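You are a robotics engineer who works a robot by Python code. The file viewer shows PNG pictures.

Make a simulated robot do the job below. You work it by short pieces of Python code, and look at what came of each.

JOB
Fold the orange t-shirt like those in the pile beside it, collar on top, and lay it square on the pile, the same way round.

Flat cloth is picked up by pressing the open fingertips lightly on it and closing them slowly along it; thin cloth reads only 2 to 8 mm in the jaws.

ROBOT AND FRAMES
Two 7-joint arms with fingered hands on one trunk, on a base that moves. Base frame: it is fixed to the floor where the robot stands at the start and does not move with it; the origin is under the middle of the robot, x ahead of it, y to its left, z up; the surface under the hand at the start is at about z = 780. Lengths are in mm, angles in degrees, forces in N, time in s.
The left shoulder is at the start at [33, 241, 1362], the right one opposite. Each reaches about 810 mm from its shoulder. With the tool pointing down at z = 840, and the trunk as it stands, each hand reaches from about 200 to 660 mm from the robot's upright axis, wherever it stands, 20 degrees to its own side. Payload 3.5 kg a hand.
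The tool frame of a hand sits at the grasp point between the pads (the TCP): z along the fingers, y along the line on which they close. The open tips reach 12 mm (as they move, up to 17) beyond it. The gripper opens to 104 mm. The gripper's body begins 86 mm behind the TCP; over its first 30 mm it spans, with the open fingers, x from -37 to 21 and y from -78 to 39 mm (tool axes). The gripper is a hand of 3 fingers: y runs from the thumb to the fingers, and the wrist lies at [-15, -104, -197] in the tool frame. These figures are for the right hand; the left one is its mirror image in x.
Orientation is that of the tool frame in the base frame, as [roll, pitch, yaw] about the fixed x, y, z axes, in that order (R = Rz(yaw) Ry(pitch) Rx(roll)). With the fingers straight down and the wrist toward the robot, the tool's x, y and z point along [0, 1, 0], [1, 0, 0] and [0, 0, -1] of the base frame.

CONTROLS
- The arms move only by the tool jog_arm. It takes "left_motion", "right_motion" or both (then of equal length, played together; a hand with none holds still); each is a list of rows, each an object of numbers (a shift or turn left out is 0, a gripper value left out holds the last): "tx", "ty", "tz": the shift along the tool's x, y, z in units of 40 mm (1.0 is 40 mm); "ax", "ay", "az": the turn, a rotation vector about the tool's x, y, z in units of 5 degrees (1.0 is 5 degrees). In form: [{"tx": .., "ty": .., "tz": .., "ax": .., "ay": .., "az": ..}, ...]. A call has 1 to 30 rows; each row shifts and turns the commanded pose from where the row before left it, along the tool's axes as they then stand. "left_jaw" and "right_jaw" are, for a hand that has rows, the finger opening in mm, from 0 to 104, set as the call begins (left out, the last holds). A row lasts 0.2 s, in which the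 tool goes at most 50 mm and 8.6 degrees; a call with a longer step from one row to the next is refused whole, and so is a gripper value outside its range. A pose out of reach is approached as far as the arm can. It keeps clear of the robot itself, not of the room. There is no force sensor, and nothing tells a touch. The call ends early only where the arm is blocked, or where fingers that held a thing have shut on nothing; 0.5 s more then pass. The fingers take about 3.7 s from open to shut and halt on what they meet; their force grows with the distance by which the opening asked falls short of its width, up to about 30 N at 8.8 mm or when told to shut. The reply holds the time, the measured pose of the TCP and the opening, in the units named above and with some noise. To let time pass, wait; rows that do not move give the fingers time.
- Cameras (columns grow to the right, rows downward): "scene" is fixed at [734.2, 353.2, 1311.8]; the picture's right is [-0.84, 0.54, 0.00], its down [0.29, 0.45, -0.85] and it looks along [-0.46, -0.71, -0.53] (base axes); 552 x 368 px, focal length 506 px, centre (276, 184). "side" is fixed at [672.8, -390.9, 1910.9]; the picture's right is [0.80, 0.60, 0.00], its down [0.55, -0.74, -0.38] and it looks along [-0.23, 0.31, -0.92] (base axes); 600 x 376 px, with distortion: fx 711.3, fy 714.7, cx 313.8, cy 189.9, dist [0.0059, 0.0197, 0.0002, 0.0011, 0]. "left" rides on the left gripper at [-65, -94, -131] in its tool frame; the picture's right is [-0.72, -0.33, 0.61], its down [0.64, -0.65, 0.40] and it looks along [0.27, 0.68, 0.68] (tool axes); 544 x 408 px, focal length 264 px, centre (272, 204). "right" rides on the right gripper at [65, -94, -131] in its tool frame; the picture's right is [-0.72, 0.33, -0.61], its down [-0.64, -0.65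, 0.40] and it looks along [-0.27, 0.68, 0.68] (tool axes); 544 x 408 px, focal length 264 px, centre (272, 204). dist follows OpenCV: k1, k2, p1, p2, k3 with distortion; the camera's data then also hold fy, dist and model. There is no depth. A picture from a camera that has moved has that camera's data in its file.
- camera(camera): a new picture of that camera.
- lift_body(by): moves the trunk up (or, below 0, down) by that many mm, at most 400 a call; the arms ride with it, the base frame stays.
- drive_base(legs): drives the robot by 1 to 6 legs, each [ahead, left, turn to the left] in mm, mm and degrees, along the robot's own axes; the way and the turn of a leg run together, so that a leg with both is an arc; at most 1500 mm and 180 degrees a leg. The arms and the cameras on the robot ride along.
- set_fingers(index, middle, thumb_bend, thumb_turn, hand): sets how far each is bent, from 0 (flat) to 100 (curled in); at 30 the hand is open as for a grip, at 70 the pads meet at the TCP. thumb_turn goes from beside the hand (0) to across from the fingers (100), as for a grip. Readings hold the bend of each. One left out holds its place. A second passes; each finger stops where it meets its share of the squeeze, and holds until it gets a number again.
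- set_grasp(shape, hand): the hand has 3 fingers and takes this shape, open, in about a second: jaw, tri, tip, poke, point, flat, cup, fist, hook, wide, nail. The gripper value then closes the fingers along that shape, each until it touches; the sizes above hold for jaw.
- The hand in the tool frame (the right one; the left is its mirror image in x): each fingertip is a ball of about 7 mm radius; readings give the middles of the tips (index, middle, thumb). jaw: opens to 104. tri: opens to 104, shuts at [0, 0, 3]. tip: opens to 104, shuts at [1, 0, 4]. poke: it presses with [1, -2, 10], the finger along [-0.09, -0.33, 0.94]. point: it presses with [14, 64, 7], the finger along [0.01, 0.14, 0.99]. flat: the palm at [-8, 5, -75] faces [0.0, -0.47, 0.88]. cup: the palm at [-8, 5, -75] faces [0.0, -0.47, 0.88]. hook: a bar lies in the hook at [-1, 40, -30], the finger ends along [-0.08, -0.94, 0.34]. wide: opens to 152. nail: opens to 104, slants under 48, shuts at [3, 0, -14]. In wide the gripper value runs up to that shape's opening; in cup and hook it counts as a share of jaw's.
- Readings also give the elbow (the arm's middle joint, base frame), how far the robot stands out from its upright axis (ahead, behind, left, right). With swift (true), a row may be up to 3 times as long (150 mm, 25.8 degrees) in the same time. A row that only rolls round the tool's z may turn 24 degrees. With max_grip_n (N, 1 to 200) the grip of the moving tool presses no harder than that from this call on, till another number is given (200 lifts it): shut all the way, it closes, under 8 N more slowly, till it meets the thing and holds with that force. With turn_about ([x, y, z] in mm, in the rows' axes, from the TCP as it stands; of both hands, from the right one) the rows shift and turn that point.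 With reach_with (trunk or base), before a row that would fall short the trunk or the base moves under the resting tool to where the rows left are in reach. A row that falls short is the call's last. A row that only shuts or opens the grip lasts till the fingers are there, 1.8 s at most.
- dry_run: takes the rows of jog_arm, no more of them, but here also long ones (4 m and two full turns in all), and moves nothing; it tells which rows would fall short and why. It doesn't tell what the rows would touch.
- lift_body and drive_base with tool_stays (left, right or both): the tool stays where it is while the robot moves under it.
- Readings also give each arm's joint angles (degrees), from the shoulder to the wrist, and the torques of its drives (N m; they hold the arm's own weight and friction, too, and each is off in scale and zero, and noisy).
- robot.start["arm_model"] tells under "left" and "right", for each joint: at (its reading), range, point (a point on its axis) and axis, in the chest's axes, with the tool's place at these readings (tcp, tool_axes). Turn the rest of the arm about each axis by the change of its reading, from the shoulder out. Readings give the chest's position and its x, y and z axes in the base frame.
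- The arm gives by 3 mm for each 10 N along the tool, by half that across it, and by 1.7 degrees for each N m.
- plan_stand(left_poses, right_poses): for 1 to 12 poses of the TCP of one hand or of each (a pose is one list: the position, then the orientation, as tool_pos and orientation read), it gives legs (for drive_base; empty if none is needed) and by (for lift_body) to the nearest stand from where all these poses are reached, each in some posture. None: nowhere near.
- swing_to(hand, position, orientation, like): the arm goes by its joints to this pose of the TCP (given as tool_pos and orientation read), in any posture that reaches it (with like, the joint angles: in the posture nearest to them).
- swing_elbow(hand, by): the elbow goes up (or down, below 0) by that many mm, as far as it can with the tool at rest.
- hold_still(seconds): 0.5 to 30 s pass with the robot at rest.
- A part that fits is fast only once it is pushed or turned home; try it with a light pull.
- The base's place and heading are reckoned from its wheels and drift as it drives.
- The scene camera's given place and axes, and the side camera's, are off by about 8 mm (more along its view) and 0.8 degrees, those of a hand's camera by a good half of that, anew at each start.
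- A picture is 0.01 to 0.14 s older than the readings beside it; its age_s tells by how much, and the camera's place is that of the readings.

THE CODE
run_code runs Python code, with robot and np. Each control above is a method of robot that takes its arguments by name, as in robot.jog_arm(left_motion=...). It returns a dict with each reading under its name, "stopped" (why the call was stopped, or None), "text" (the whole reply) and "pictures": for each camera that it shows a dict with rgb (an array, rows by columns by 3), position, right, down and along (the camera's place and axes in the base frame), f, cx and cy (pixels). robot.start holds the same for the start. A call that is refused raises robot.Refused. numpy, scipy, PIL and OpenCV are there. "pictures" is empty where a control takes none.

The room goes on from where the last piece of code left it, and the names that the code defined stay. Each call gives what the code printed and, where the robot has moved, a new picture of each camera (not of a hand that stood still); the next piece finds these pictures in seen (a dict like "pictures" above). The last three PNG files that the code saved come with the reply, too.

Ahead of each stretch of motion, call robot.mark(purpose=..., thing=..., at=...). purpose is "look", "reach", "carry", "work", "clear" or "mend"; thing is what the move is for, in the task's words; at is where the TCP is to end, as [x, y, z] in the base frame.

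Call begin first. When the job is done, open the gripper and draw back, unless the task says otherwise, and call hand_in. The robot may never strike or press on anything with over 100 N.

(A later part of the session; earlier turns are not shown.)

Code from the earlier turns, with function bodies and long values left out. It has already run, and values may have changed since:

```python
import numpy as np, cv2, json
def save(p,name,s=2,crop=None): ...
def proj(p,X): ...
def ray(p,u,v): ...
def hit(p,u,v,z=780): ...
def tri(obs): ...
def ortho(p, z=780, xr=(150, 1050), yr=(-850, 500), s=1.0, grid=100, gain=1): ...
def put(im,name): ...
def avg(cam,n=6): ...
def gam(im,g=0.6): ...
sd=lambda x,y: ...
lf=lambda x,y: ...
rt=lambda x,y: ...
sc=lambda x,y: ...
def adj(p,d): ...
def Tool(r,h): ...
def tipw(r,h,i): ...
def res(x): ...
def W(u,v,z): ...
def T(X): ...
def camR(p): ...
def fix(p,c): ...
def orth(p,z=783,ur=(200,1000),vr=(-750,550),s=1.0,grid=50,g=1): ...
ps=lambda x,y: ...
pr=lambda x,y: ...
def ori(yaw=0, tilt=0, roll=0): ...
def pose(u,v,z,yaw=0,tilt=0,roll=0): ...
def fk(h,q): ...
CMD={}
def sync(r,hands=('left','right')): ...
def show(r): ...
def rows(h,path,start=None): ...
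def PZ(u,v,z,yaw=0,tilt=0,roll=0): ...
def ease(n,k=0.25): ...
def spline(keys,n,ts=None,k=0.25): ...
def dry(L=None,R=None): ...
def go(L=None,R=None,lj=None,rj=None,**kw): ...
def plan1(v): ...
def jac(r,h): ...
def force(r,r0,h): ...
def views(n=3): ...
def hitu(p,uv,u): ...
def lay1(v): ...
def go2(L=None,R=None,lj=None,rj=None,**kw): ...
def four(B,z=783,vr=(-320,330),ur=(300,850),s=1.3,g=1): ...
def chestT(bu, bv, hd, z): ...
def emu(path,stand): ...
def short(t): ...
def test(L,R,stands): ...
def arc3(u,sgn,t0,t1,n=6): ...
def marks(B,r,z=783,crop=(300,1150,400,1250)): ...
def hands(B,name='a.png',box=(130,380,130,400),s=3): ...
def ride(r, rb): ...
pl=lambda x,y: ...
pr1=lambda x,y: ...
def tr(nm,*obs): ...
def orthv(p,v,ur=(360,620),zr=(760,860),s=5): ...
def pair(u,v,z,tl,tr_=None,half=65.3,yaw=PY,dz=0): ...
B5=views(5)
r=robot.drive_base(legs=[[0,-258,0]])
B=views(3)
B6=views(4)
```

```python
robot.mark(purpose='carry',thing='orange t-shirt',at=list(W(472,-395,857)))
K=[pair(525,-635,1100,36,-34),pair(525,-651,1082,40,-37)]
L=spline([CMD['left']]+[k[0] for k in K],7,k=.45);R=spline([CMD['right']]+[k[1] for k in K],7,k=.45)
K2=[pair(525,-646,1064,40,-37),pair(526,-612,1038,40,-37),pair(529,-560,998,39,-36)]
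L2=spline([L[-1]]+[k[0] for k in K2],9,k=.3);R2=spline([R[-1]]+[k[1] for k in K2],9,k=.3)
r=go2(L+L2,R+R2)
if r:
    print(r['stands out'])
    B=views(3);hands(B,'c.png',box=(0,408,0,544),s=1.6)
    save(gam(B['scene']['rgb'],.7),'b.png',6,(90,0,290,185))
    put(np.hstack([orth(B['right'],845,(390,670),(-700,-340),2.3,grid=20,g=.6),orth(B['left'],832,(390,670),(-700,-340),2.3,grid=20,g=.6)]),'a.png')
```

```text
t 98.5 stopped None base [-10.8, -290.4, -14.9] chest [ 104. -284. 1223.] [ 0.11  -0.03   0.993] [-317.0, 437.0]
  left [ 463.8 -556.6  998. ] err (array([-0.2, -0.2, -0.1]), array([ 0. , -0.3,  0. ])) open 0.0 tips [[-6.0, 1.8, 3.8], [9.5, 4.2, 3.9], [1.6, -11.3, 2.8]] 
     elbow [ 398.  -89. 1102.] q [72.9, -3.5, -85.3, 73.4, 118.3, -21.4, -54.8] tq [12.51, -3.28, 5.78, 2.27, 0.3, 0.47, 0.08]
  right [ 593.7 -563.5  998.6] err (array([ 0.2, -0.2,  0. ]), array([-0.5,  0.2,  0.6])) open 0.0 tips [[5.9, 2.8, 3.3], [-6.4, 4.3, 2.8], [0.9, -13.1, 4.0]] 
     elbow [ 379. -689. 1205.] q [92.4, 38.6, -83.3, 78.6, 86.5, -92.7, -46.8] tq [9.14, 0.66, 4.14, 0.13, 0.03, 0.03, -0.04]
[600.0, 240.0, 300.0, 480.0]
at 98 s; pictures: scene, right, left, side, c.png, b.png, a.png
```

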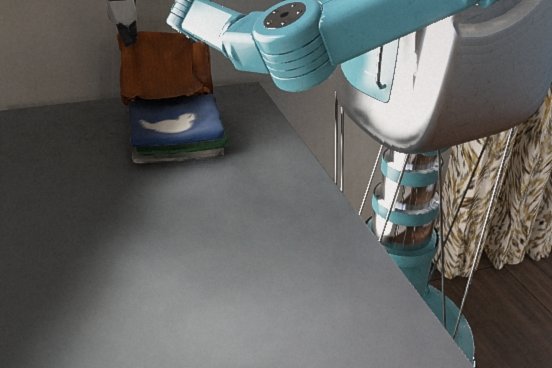

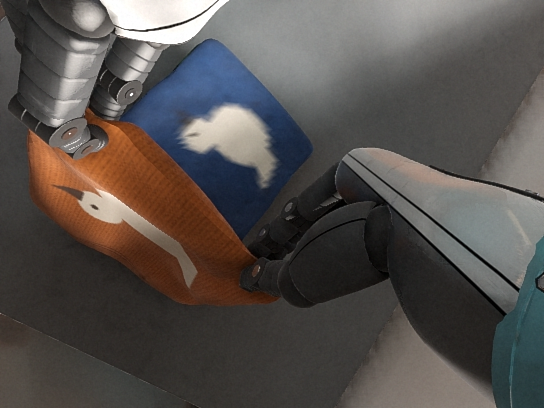

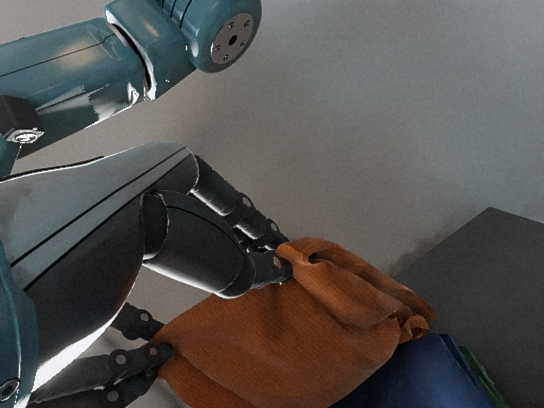

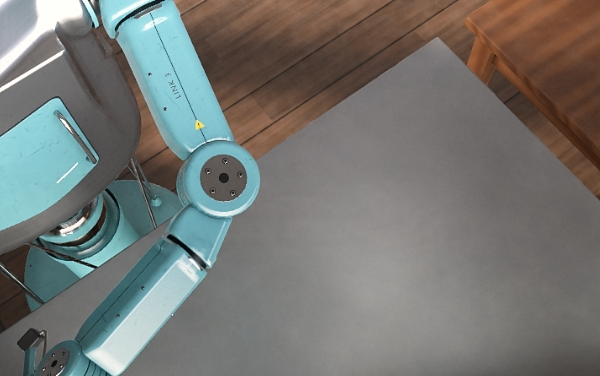

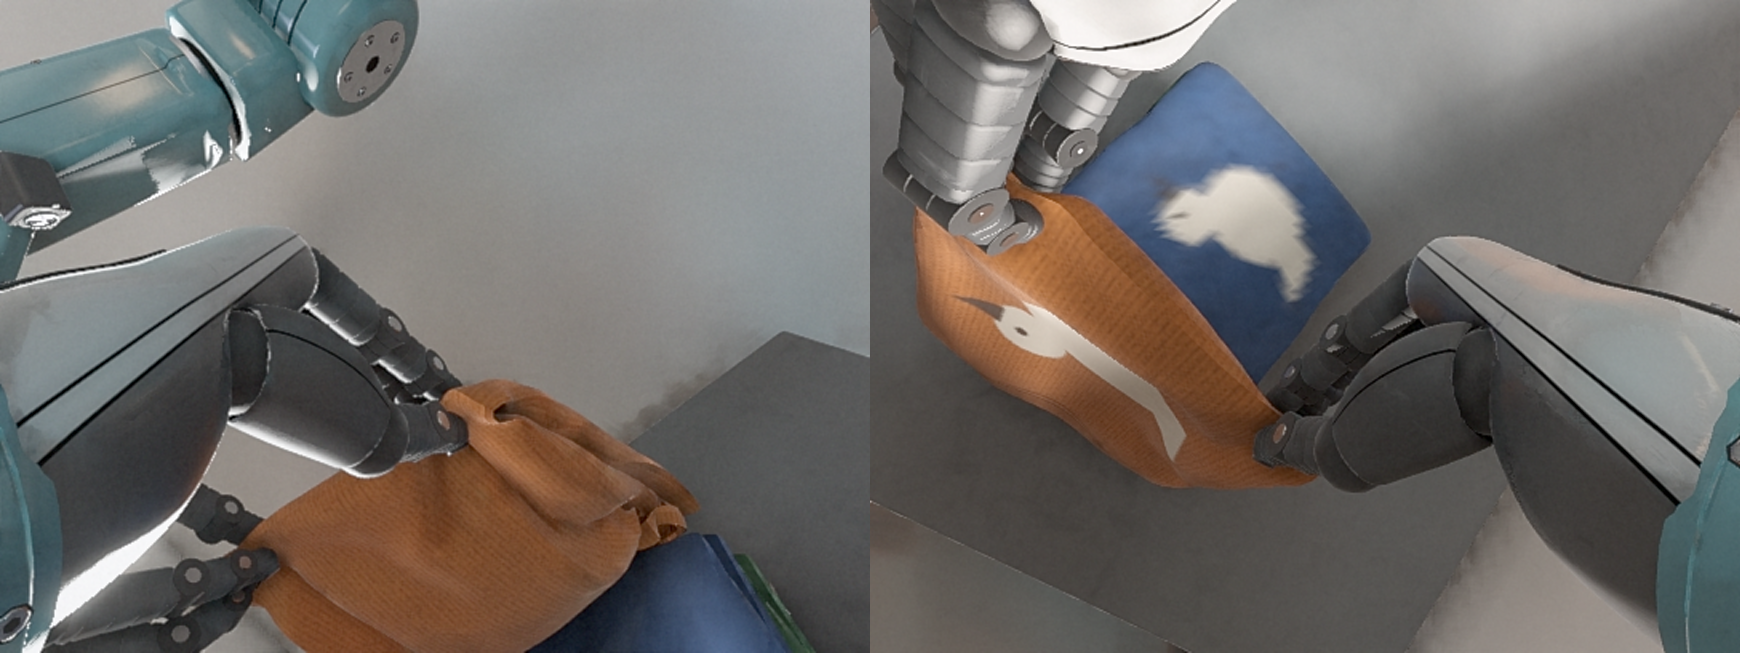

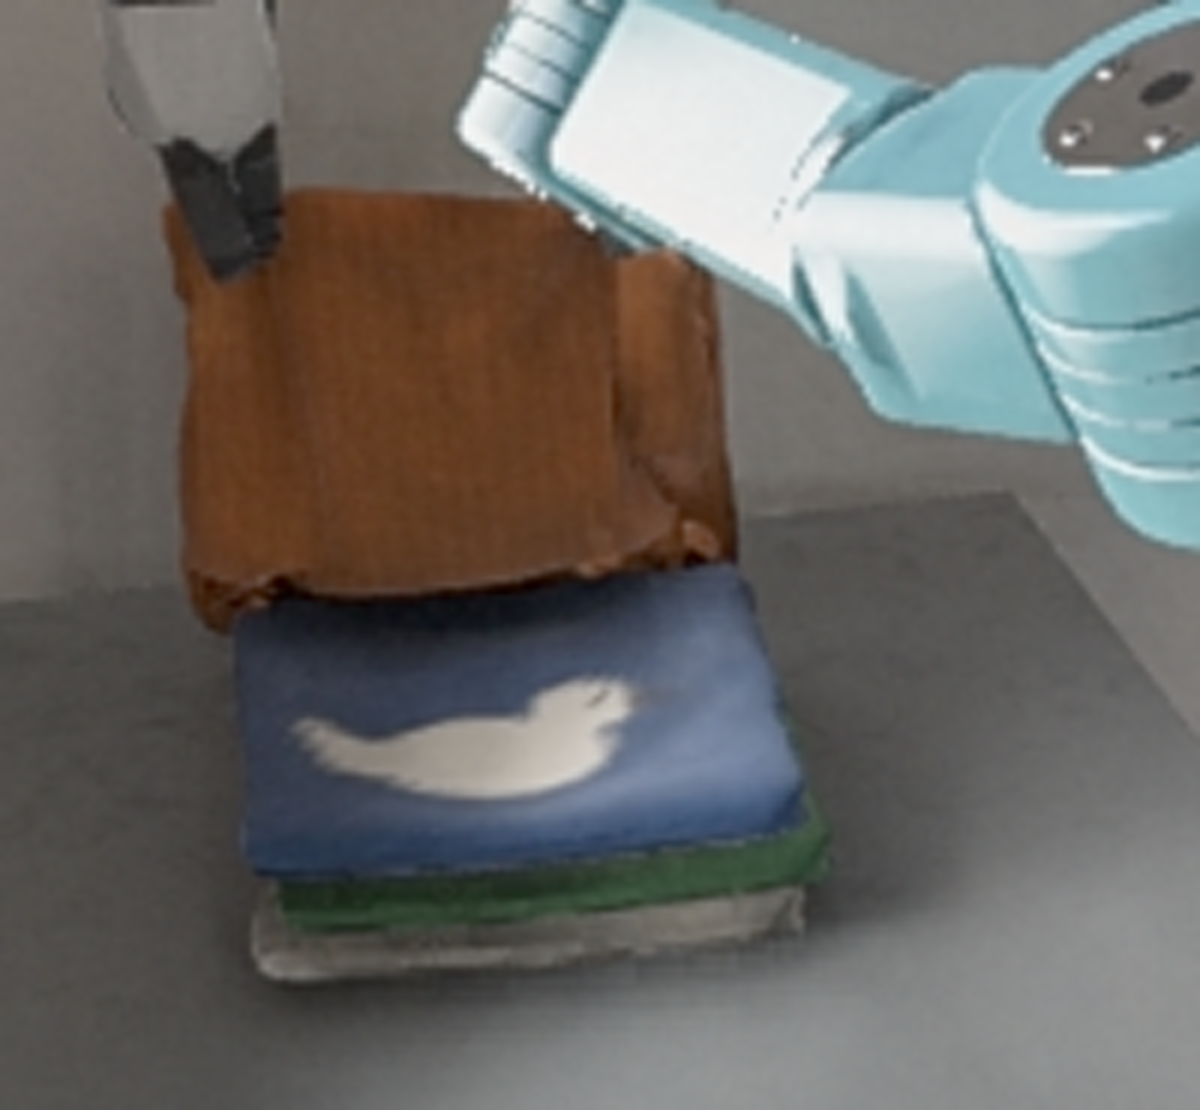

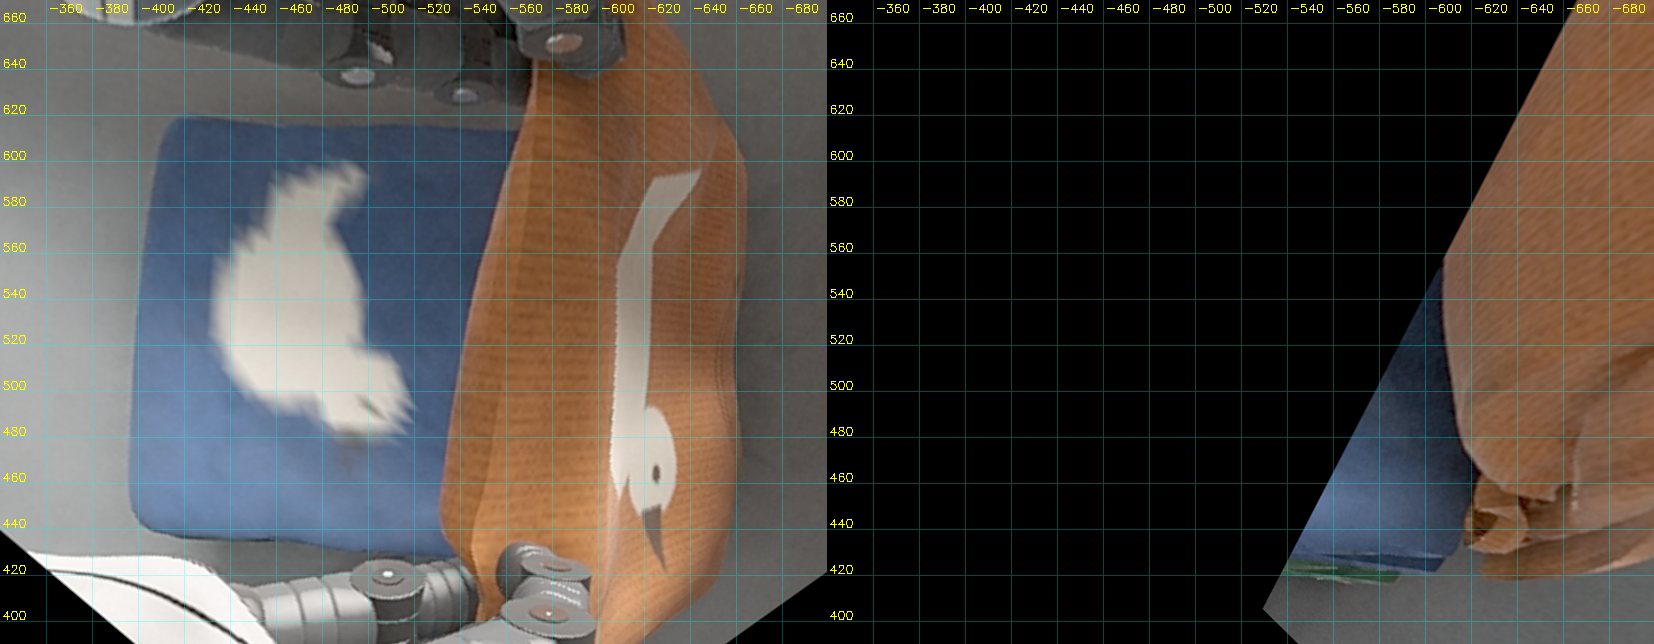

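```python
B7=views(8)
save(gam(B7['left']['rgb'],.55),'a.png',7,(310,250,520,408))
save(gam(B7['scene']['rgb'],.45),'b.png',12,(110,60,230,125))
```

```text
at 98 s; pictures: a.png, b.png
```

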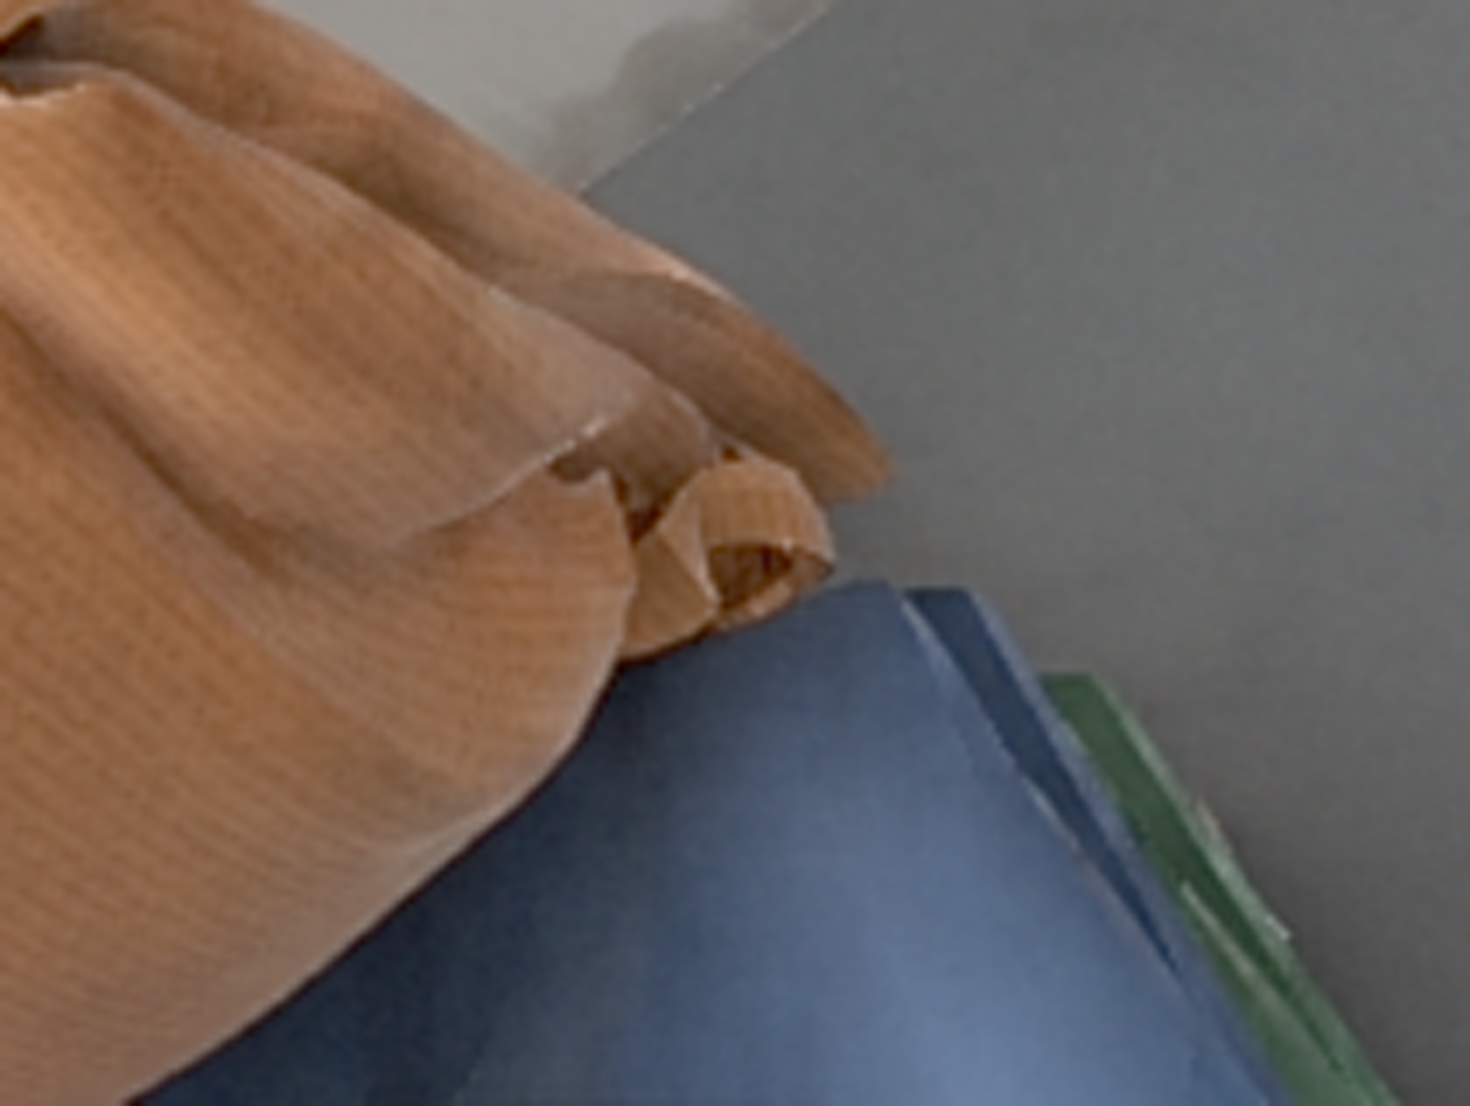

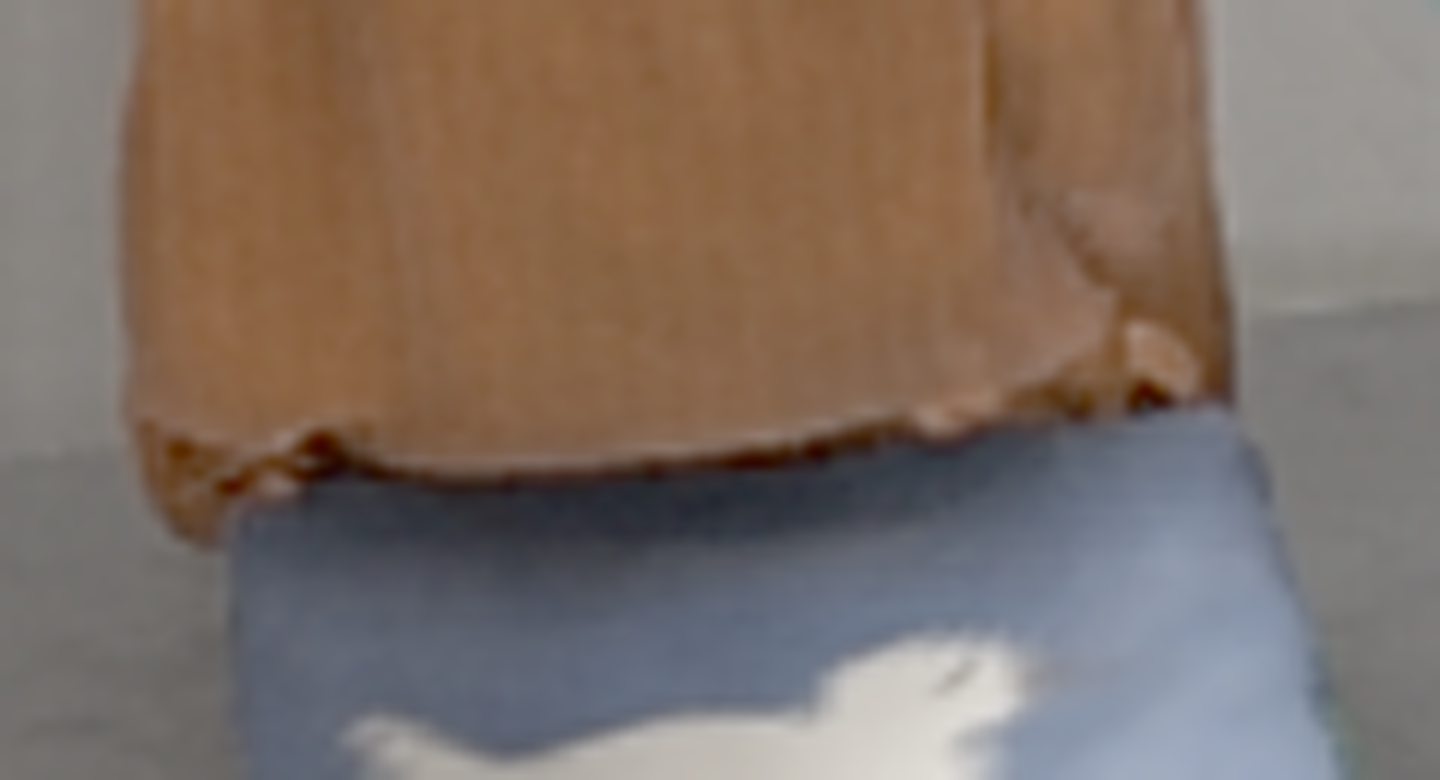

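```python
K=[pair(530,-525,995,38,-35),pair(532,-490,965,37,-34)]
L=spline([CMD['left']]+[k[0] for k in K],8,k=.3);R=spline([CMD['right']]+[k[1] for k in K],8,k=.3)
r=go2(L,R)
if r:
    B=views(4);hands(B,'c.png',box=(0,408,0,544),s=1.6)
    save(gam(B['left']['rgb'],.55),'a.png',5,(250,200,520,408))
    save(gam(B['scene']['rgb'],.5),'b.png',8,(100,30,250,170))
```

```text
t 100.4 stopped None base [-10.8, -290.4, -14.9] chest [ 104. -284. 1222.] [ 0.111 -0.03   0.993] [-317.0, 437.0]
  left [ 465.9 -486.3  964.9] err (array([-0.3, -0.1,  0.2]), array([-0.9, -0. , -0.1])) open 0.0 tips [[-6.0, 1.8, 3.8], [9.5, 4.2, 3.9], [1.6, -11.3, 2.8]] 
     elbow [ 394.  -24. 1086.] q [69.8, 8.6, -85.8, 83.6, 118.4, -22.7, -57.8] tq [12.05, -2.17, 6.02, 2.57, 0.33, 0.34, 0.04]
  right [ 596.9 -493.6  964.8] err (array([-0.1, -0.2,  0.3]), array([-0.3,  0.2, -0.2])) open 0.0 tips [[5.9, 2.8, 3.3], [-6.4, 4.3, 2.8], [0.9, -13.1, 4.0]] 
     elbow [ 398. -652. 1189.] q [89.6, 30.5, -84.8, 76.4, 85.6, -87.6, -40.7] tq [9.61, 0.41, 4.36, 0.53, 0.01, 0.11, 0.02]
at 102 s; pictures: scene, right, left, side, c.png, a.png, b.png
```

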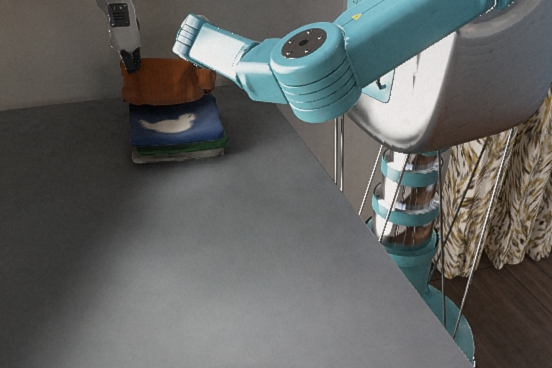

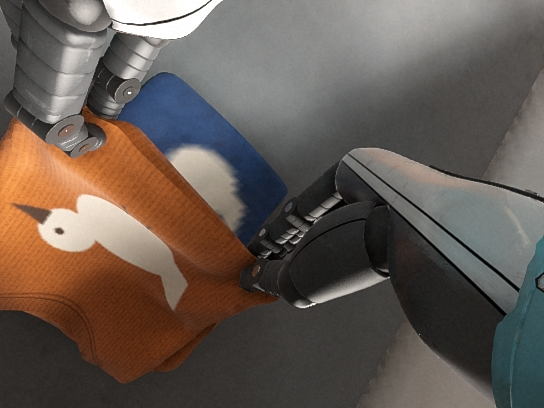

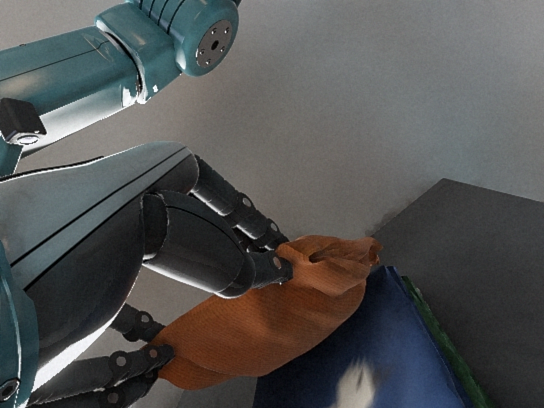

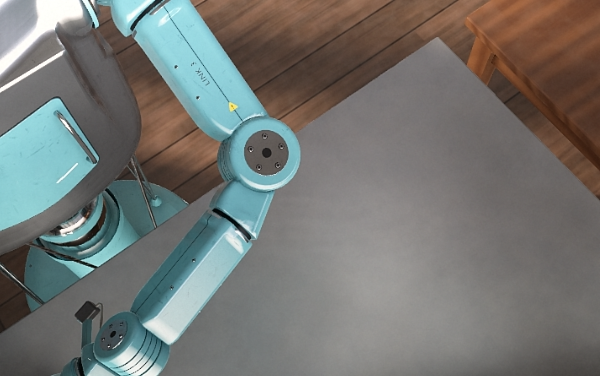

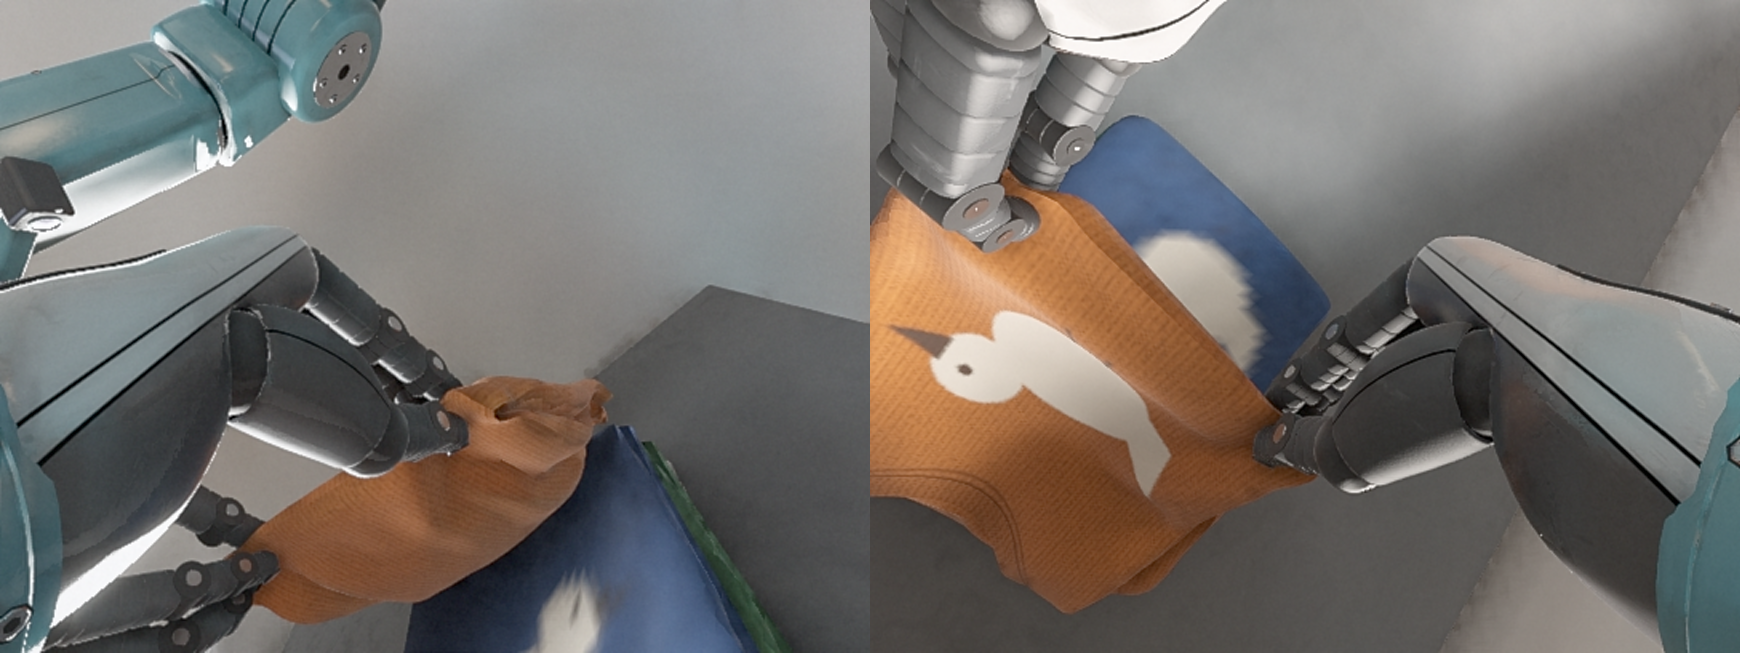

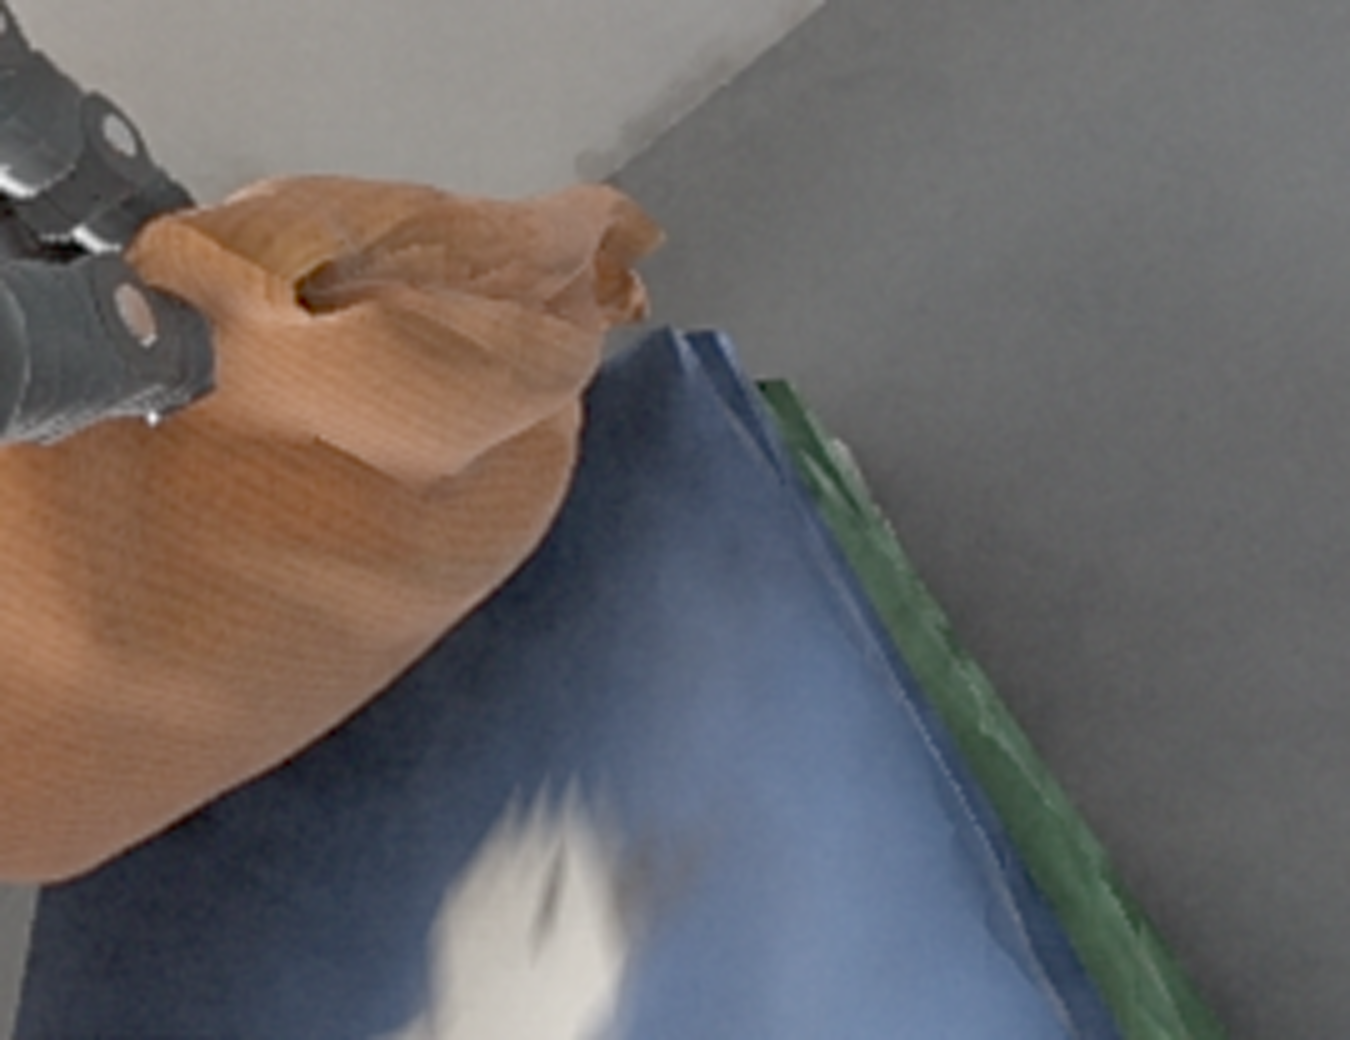

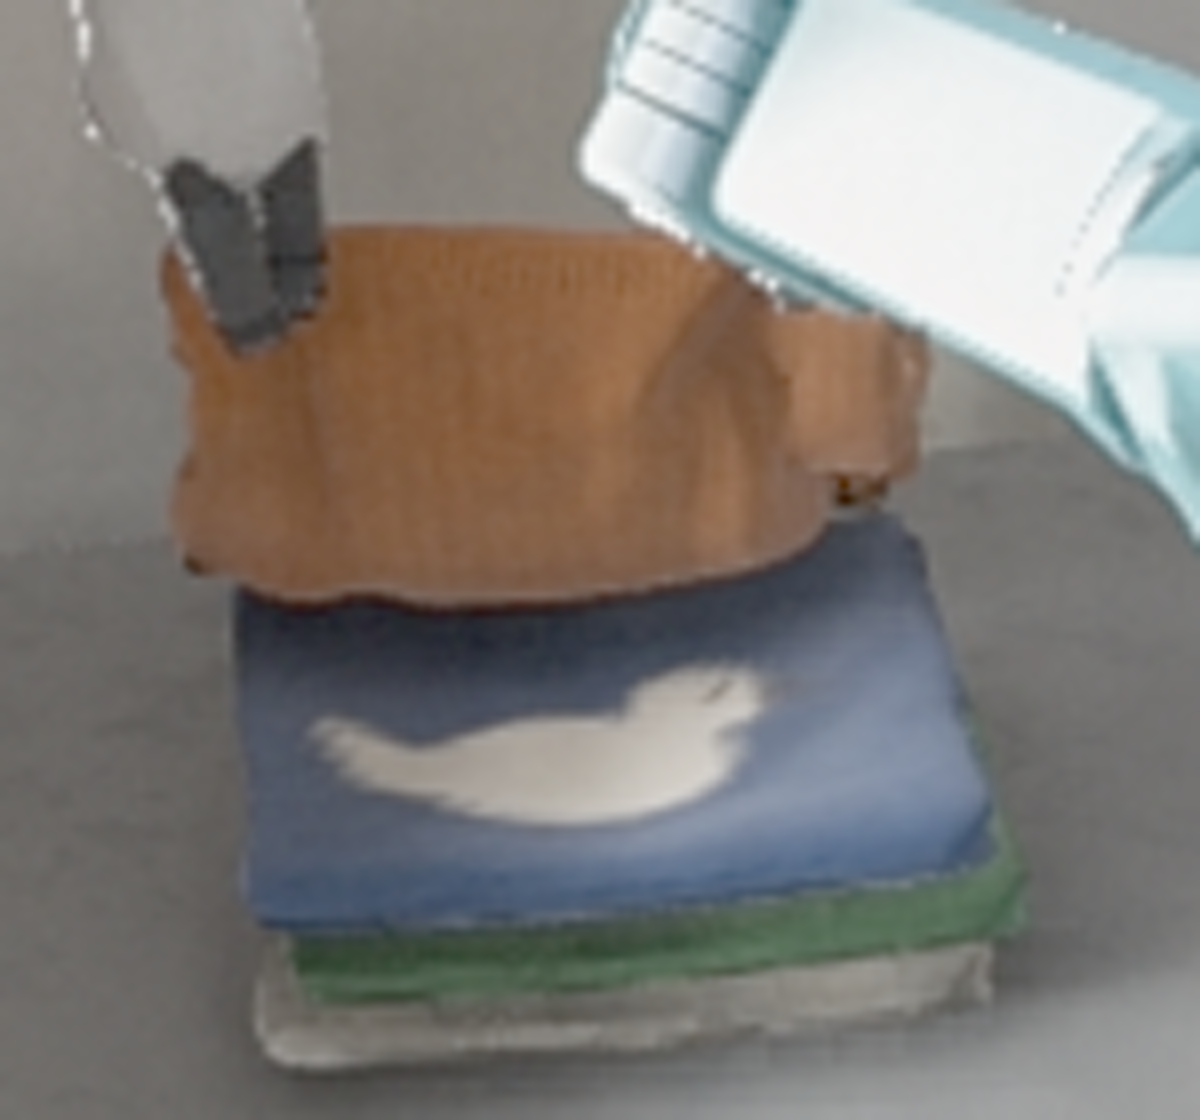

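```python
put(orthv(B['scene'],-490,ur=(380,680),zr=(780,1020),s=3.5),'a.png')
put(np.hstack([orth(B['right'],860,(390,670),(-700,-340),2.3,grid=20,g=.6),orth(B['right'],832,(390,670),(-700,-340),2.3,grid=20,g=.6)]),'b.png')
put(orth(B['left'],830,(390,670),(-700,-340),2.5,grid=20,g=.6),'c.png')
```

```text
at 102 s; pictures: a.png, b.png, c.png
```

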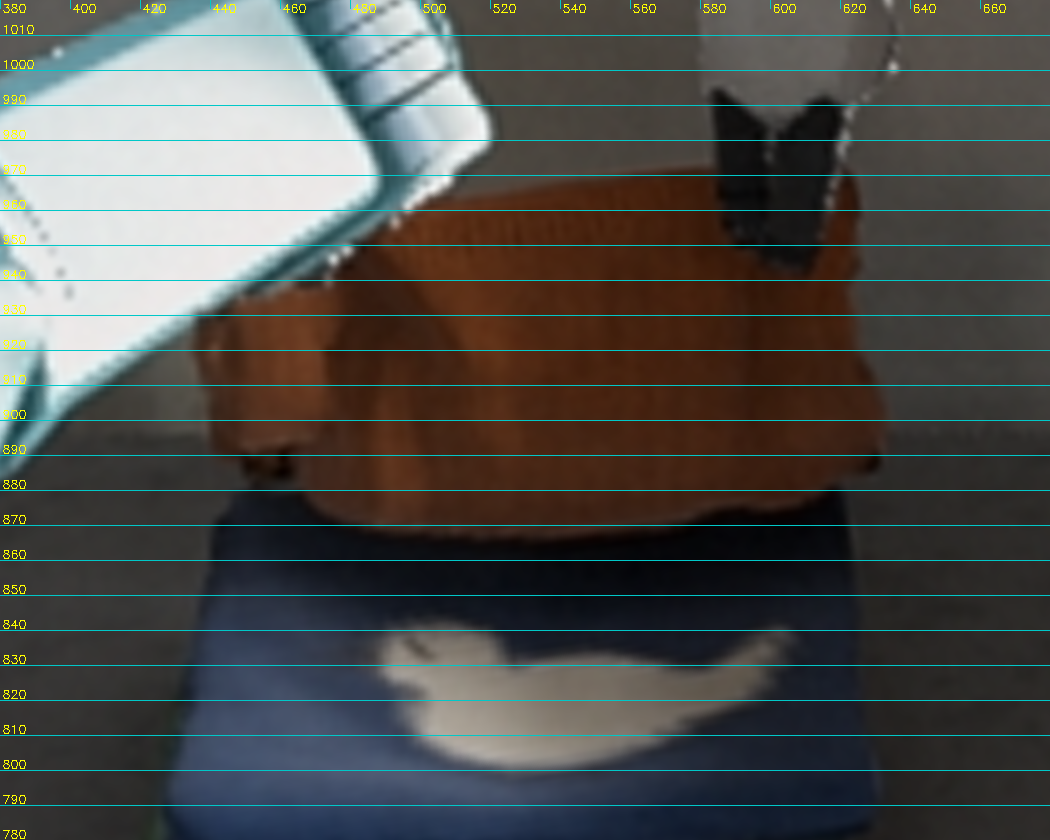

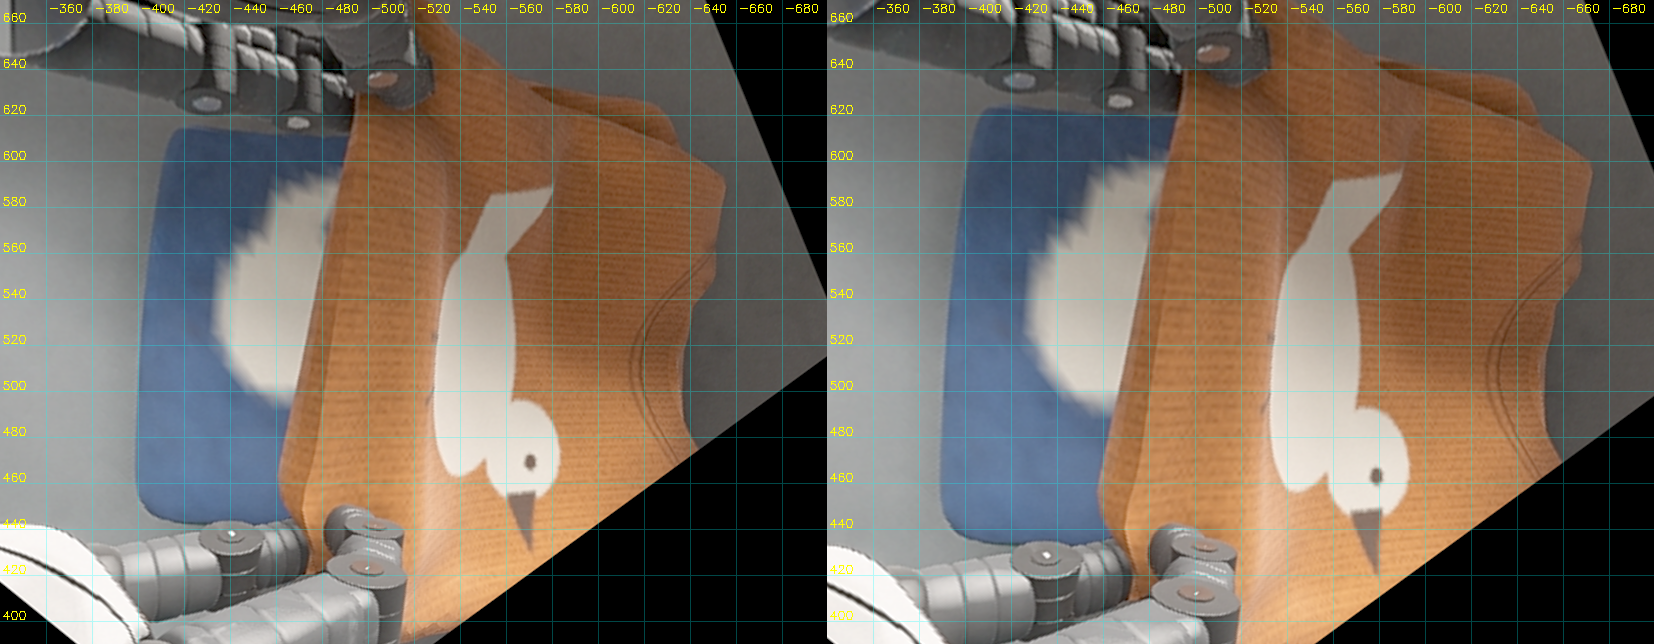

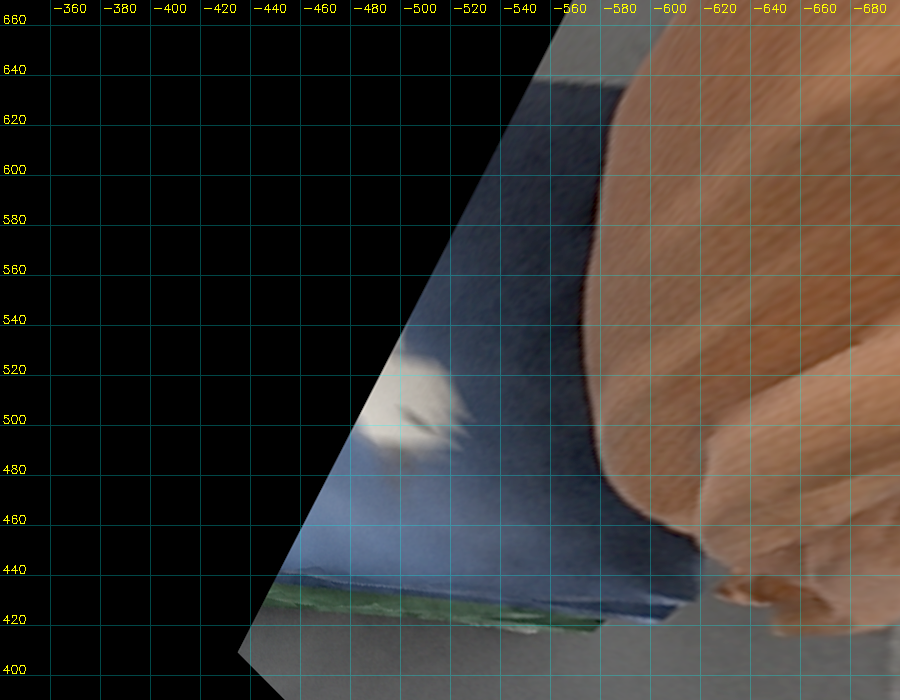

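```python
robot.mark(purpose='carry',thing='orange t-shirt',at=list(W(467,-392,862)))
K=[pair(532,-440,915,37,-34),pair(533,-408,878,37,-34),pair(533,-396,862,37,-34)]
L=spline([CMD['left']]+[k[0] for k in K],12,k=.3);R=spline([CMD['right']]+[k[1] for k in K],12,k=.3)
r=go2(L,R)
if r:
    B=views(4);hands(B,'c.png',box=(0,408,0,544),s=1.6)
    put(orth(B['right'],858,(390,670),(-700,-340),3,grid=20,g=.6),'a.png')
    save(gam(B['scene']['rgb'],.55),'b.png',8,(100,40,250,180))
```

```text
t 104.9 stopped None base [-10.8, -290.4, -14.9] chest [ 104. -284. 1223.] [ 0.11  -0.03   0.994] [-317.0, 437.0]
  left [ 467.5 -392.8  863.2] err (array([-0. ,  0.1,  0.2]), array([-0.3, -0.5,  1.2])) open 0.0 tips [[-6.0, 1.8, 3.8], [9.5, 4.2, 3.9], [1.6, -11.3, 2.8]] 
     elbow [ 338.   32. 1020.] q [52.1, 19.3, -76.0, 80.8, 123.9, -33.9, -82.3] tq [9.92, 0.19, 4.05, 2.48, 0.17, -0.15, -0.02]
  right [ 597.8 -399.7  862.6] err (array([-0. , -0.3, -0.1]), array([-0.4,  0. ,  0.6])) open 0.0 tips [[5.9, 2.8, 3.3], [-6.4, 4.3, 2.8], [0.9, -13.1, 4.0]] 
     elbow [ 412. -565. 1137.] q [80.1, 13.4, -88.3, 61.2, 78.7, -78.1, -38.4] tq [9.24, -0.94, 3.44, 0.97, 0.14, 0.38, 0.02]
at 107 s; pictures: scene, right, left, side, c.png, a.png, b.png
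```

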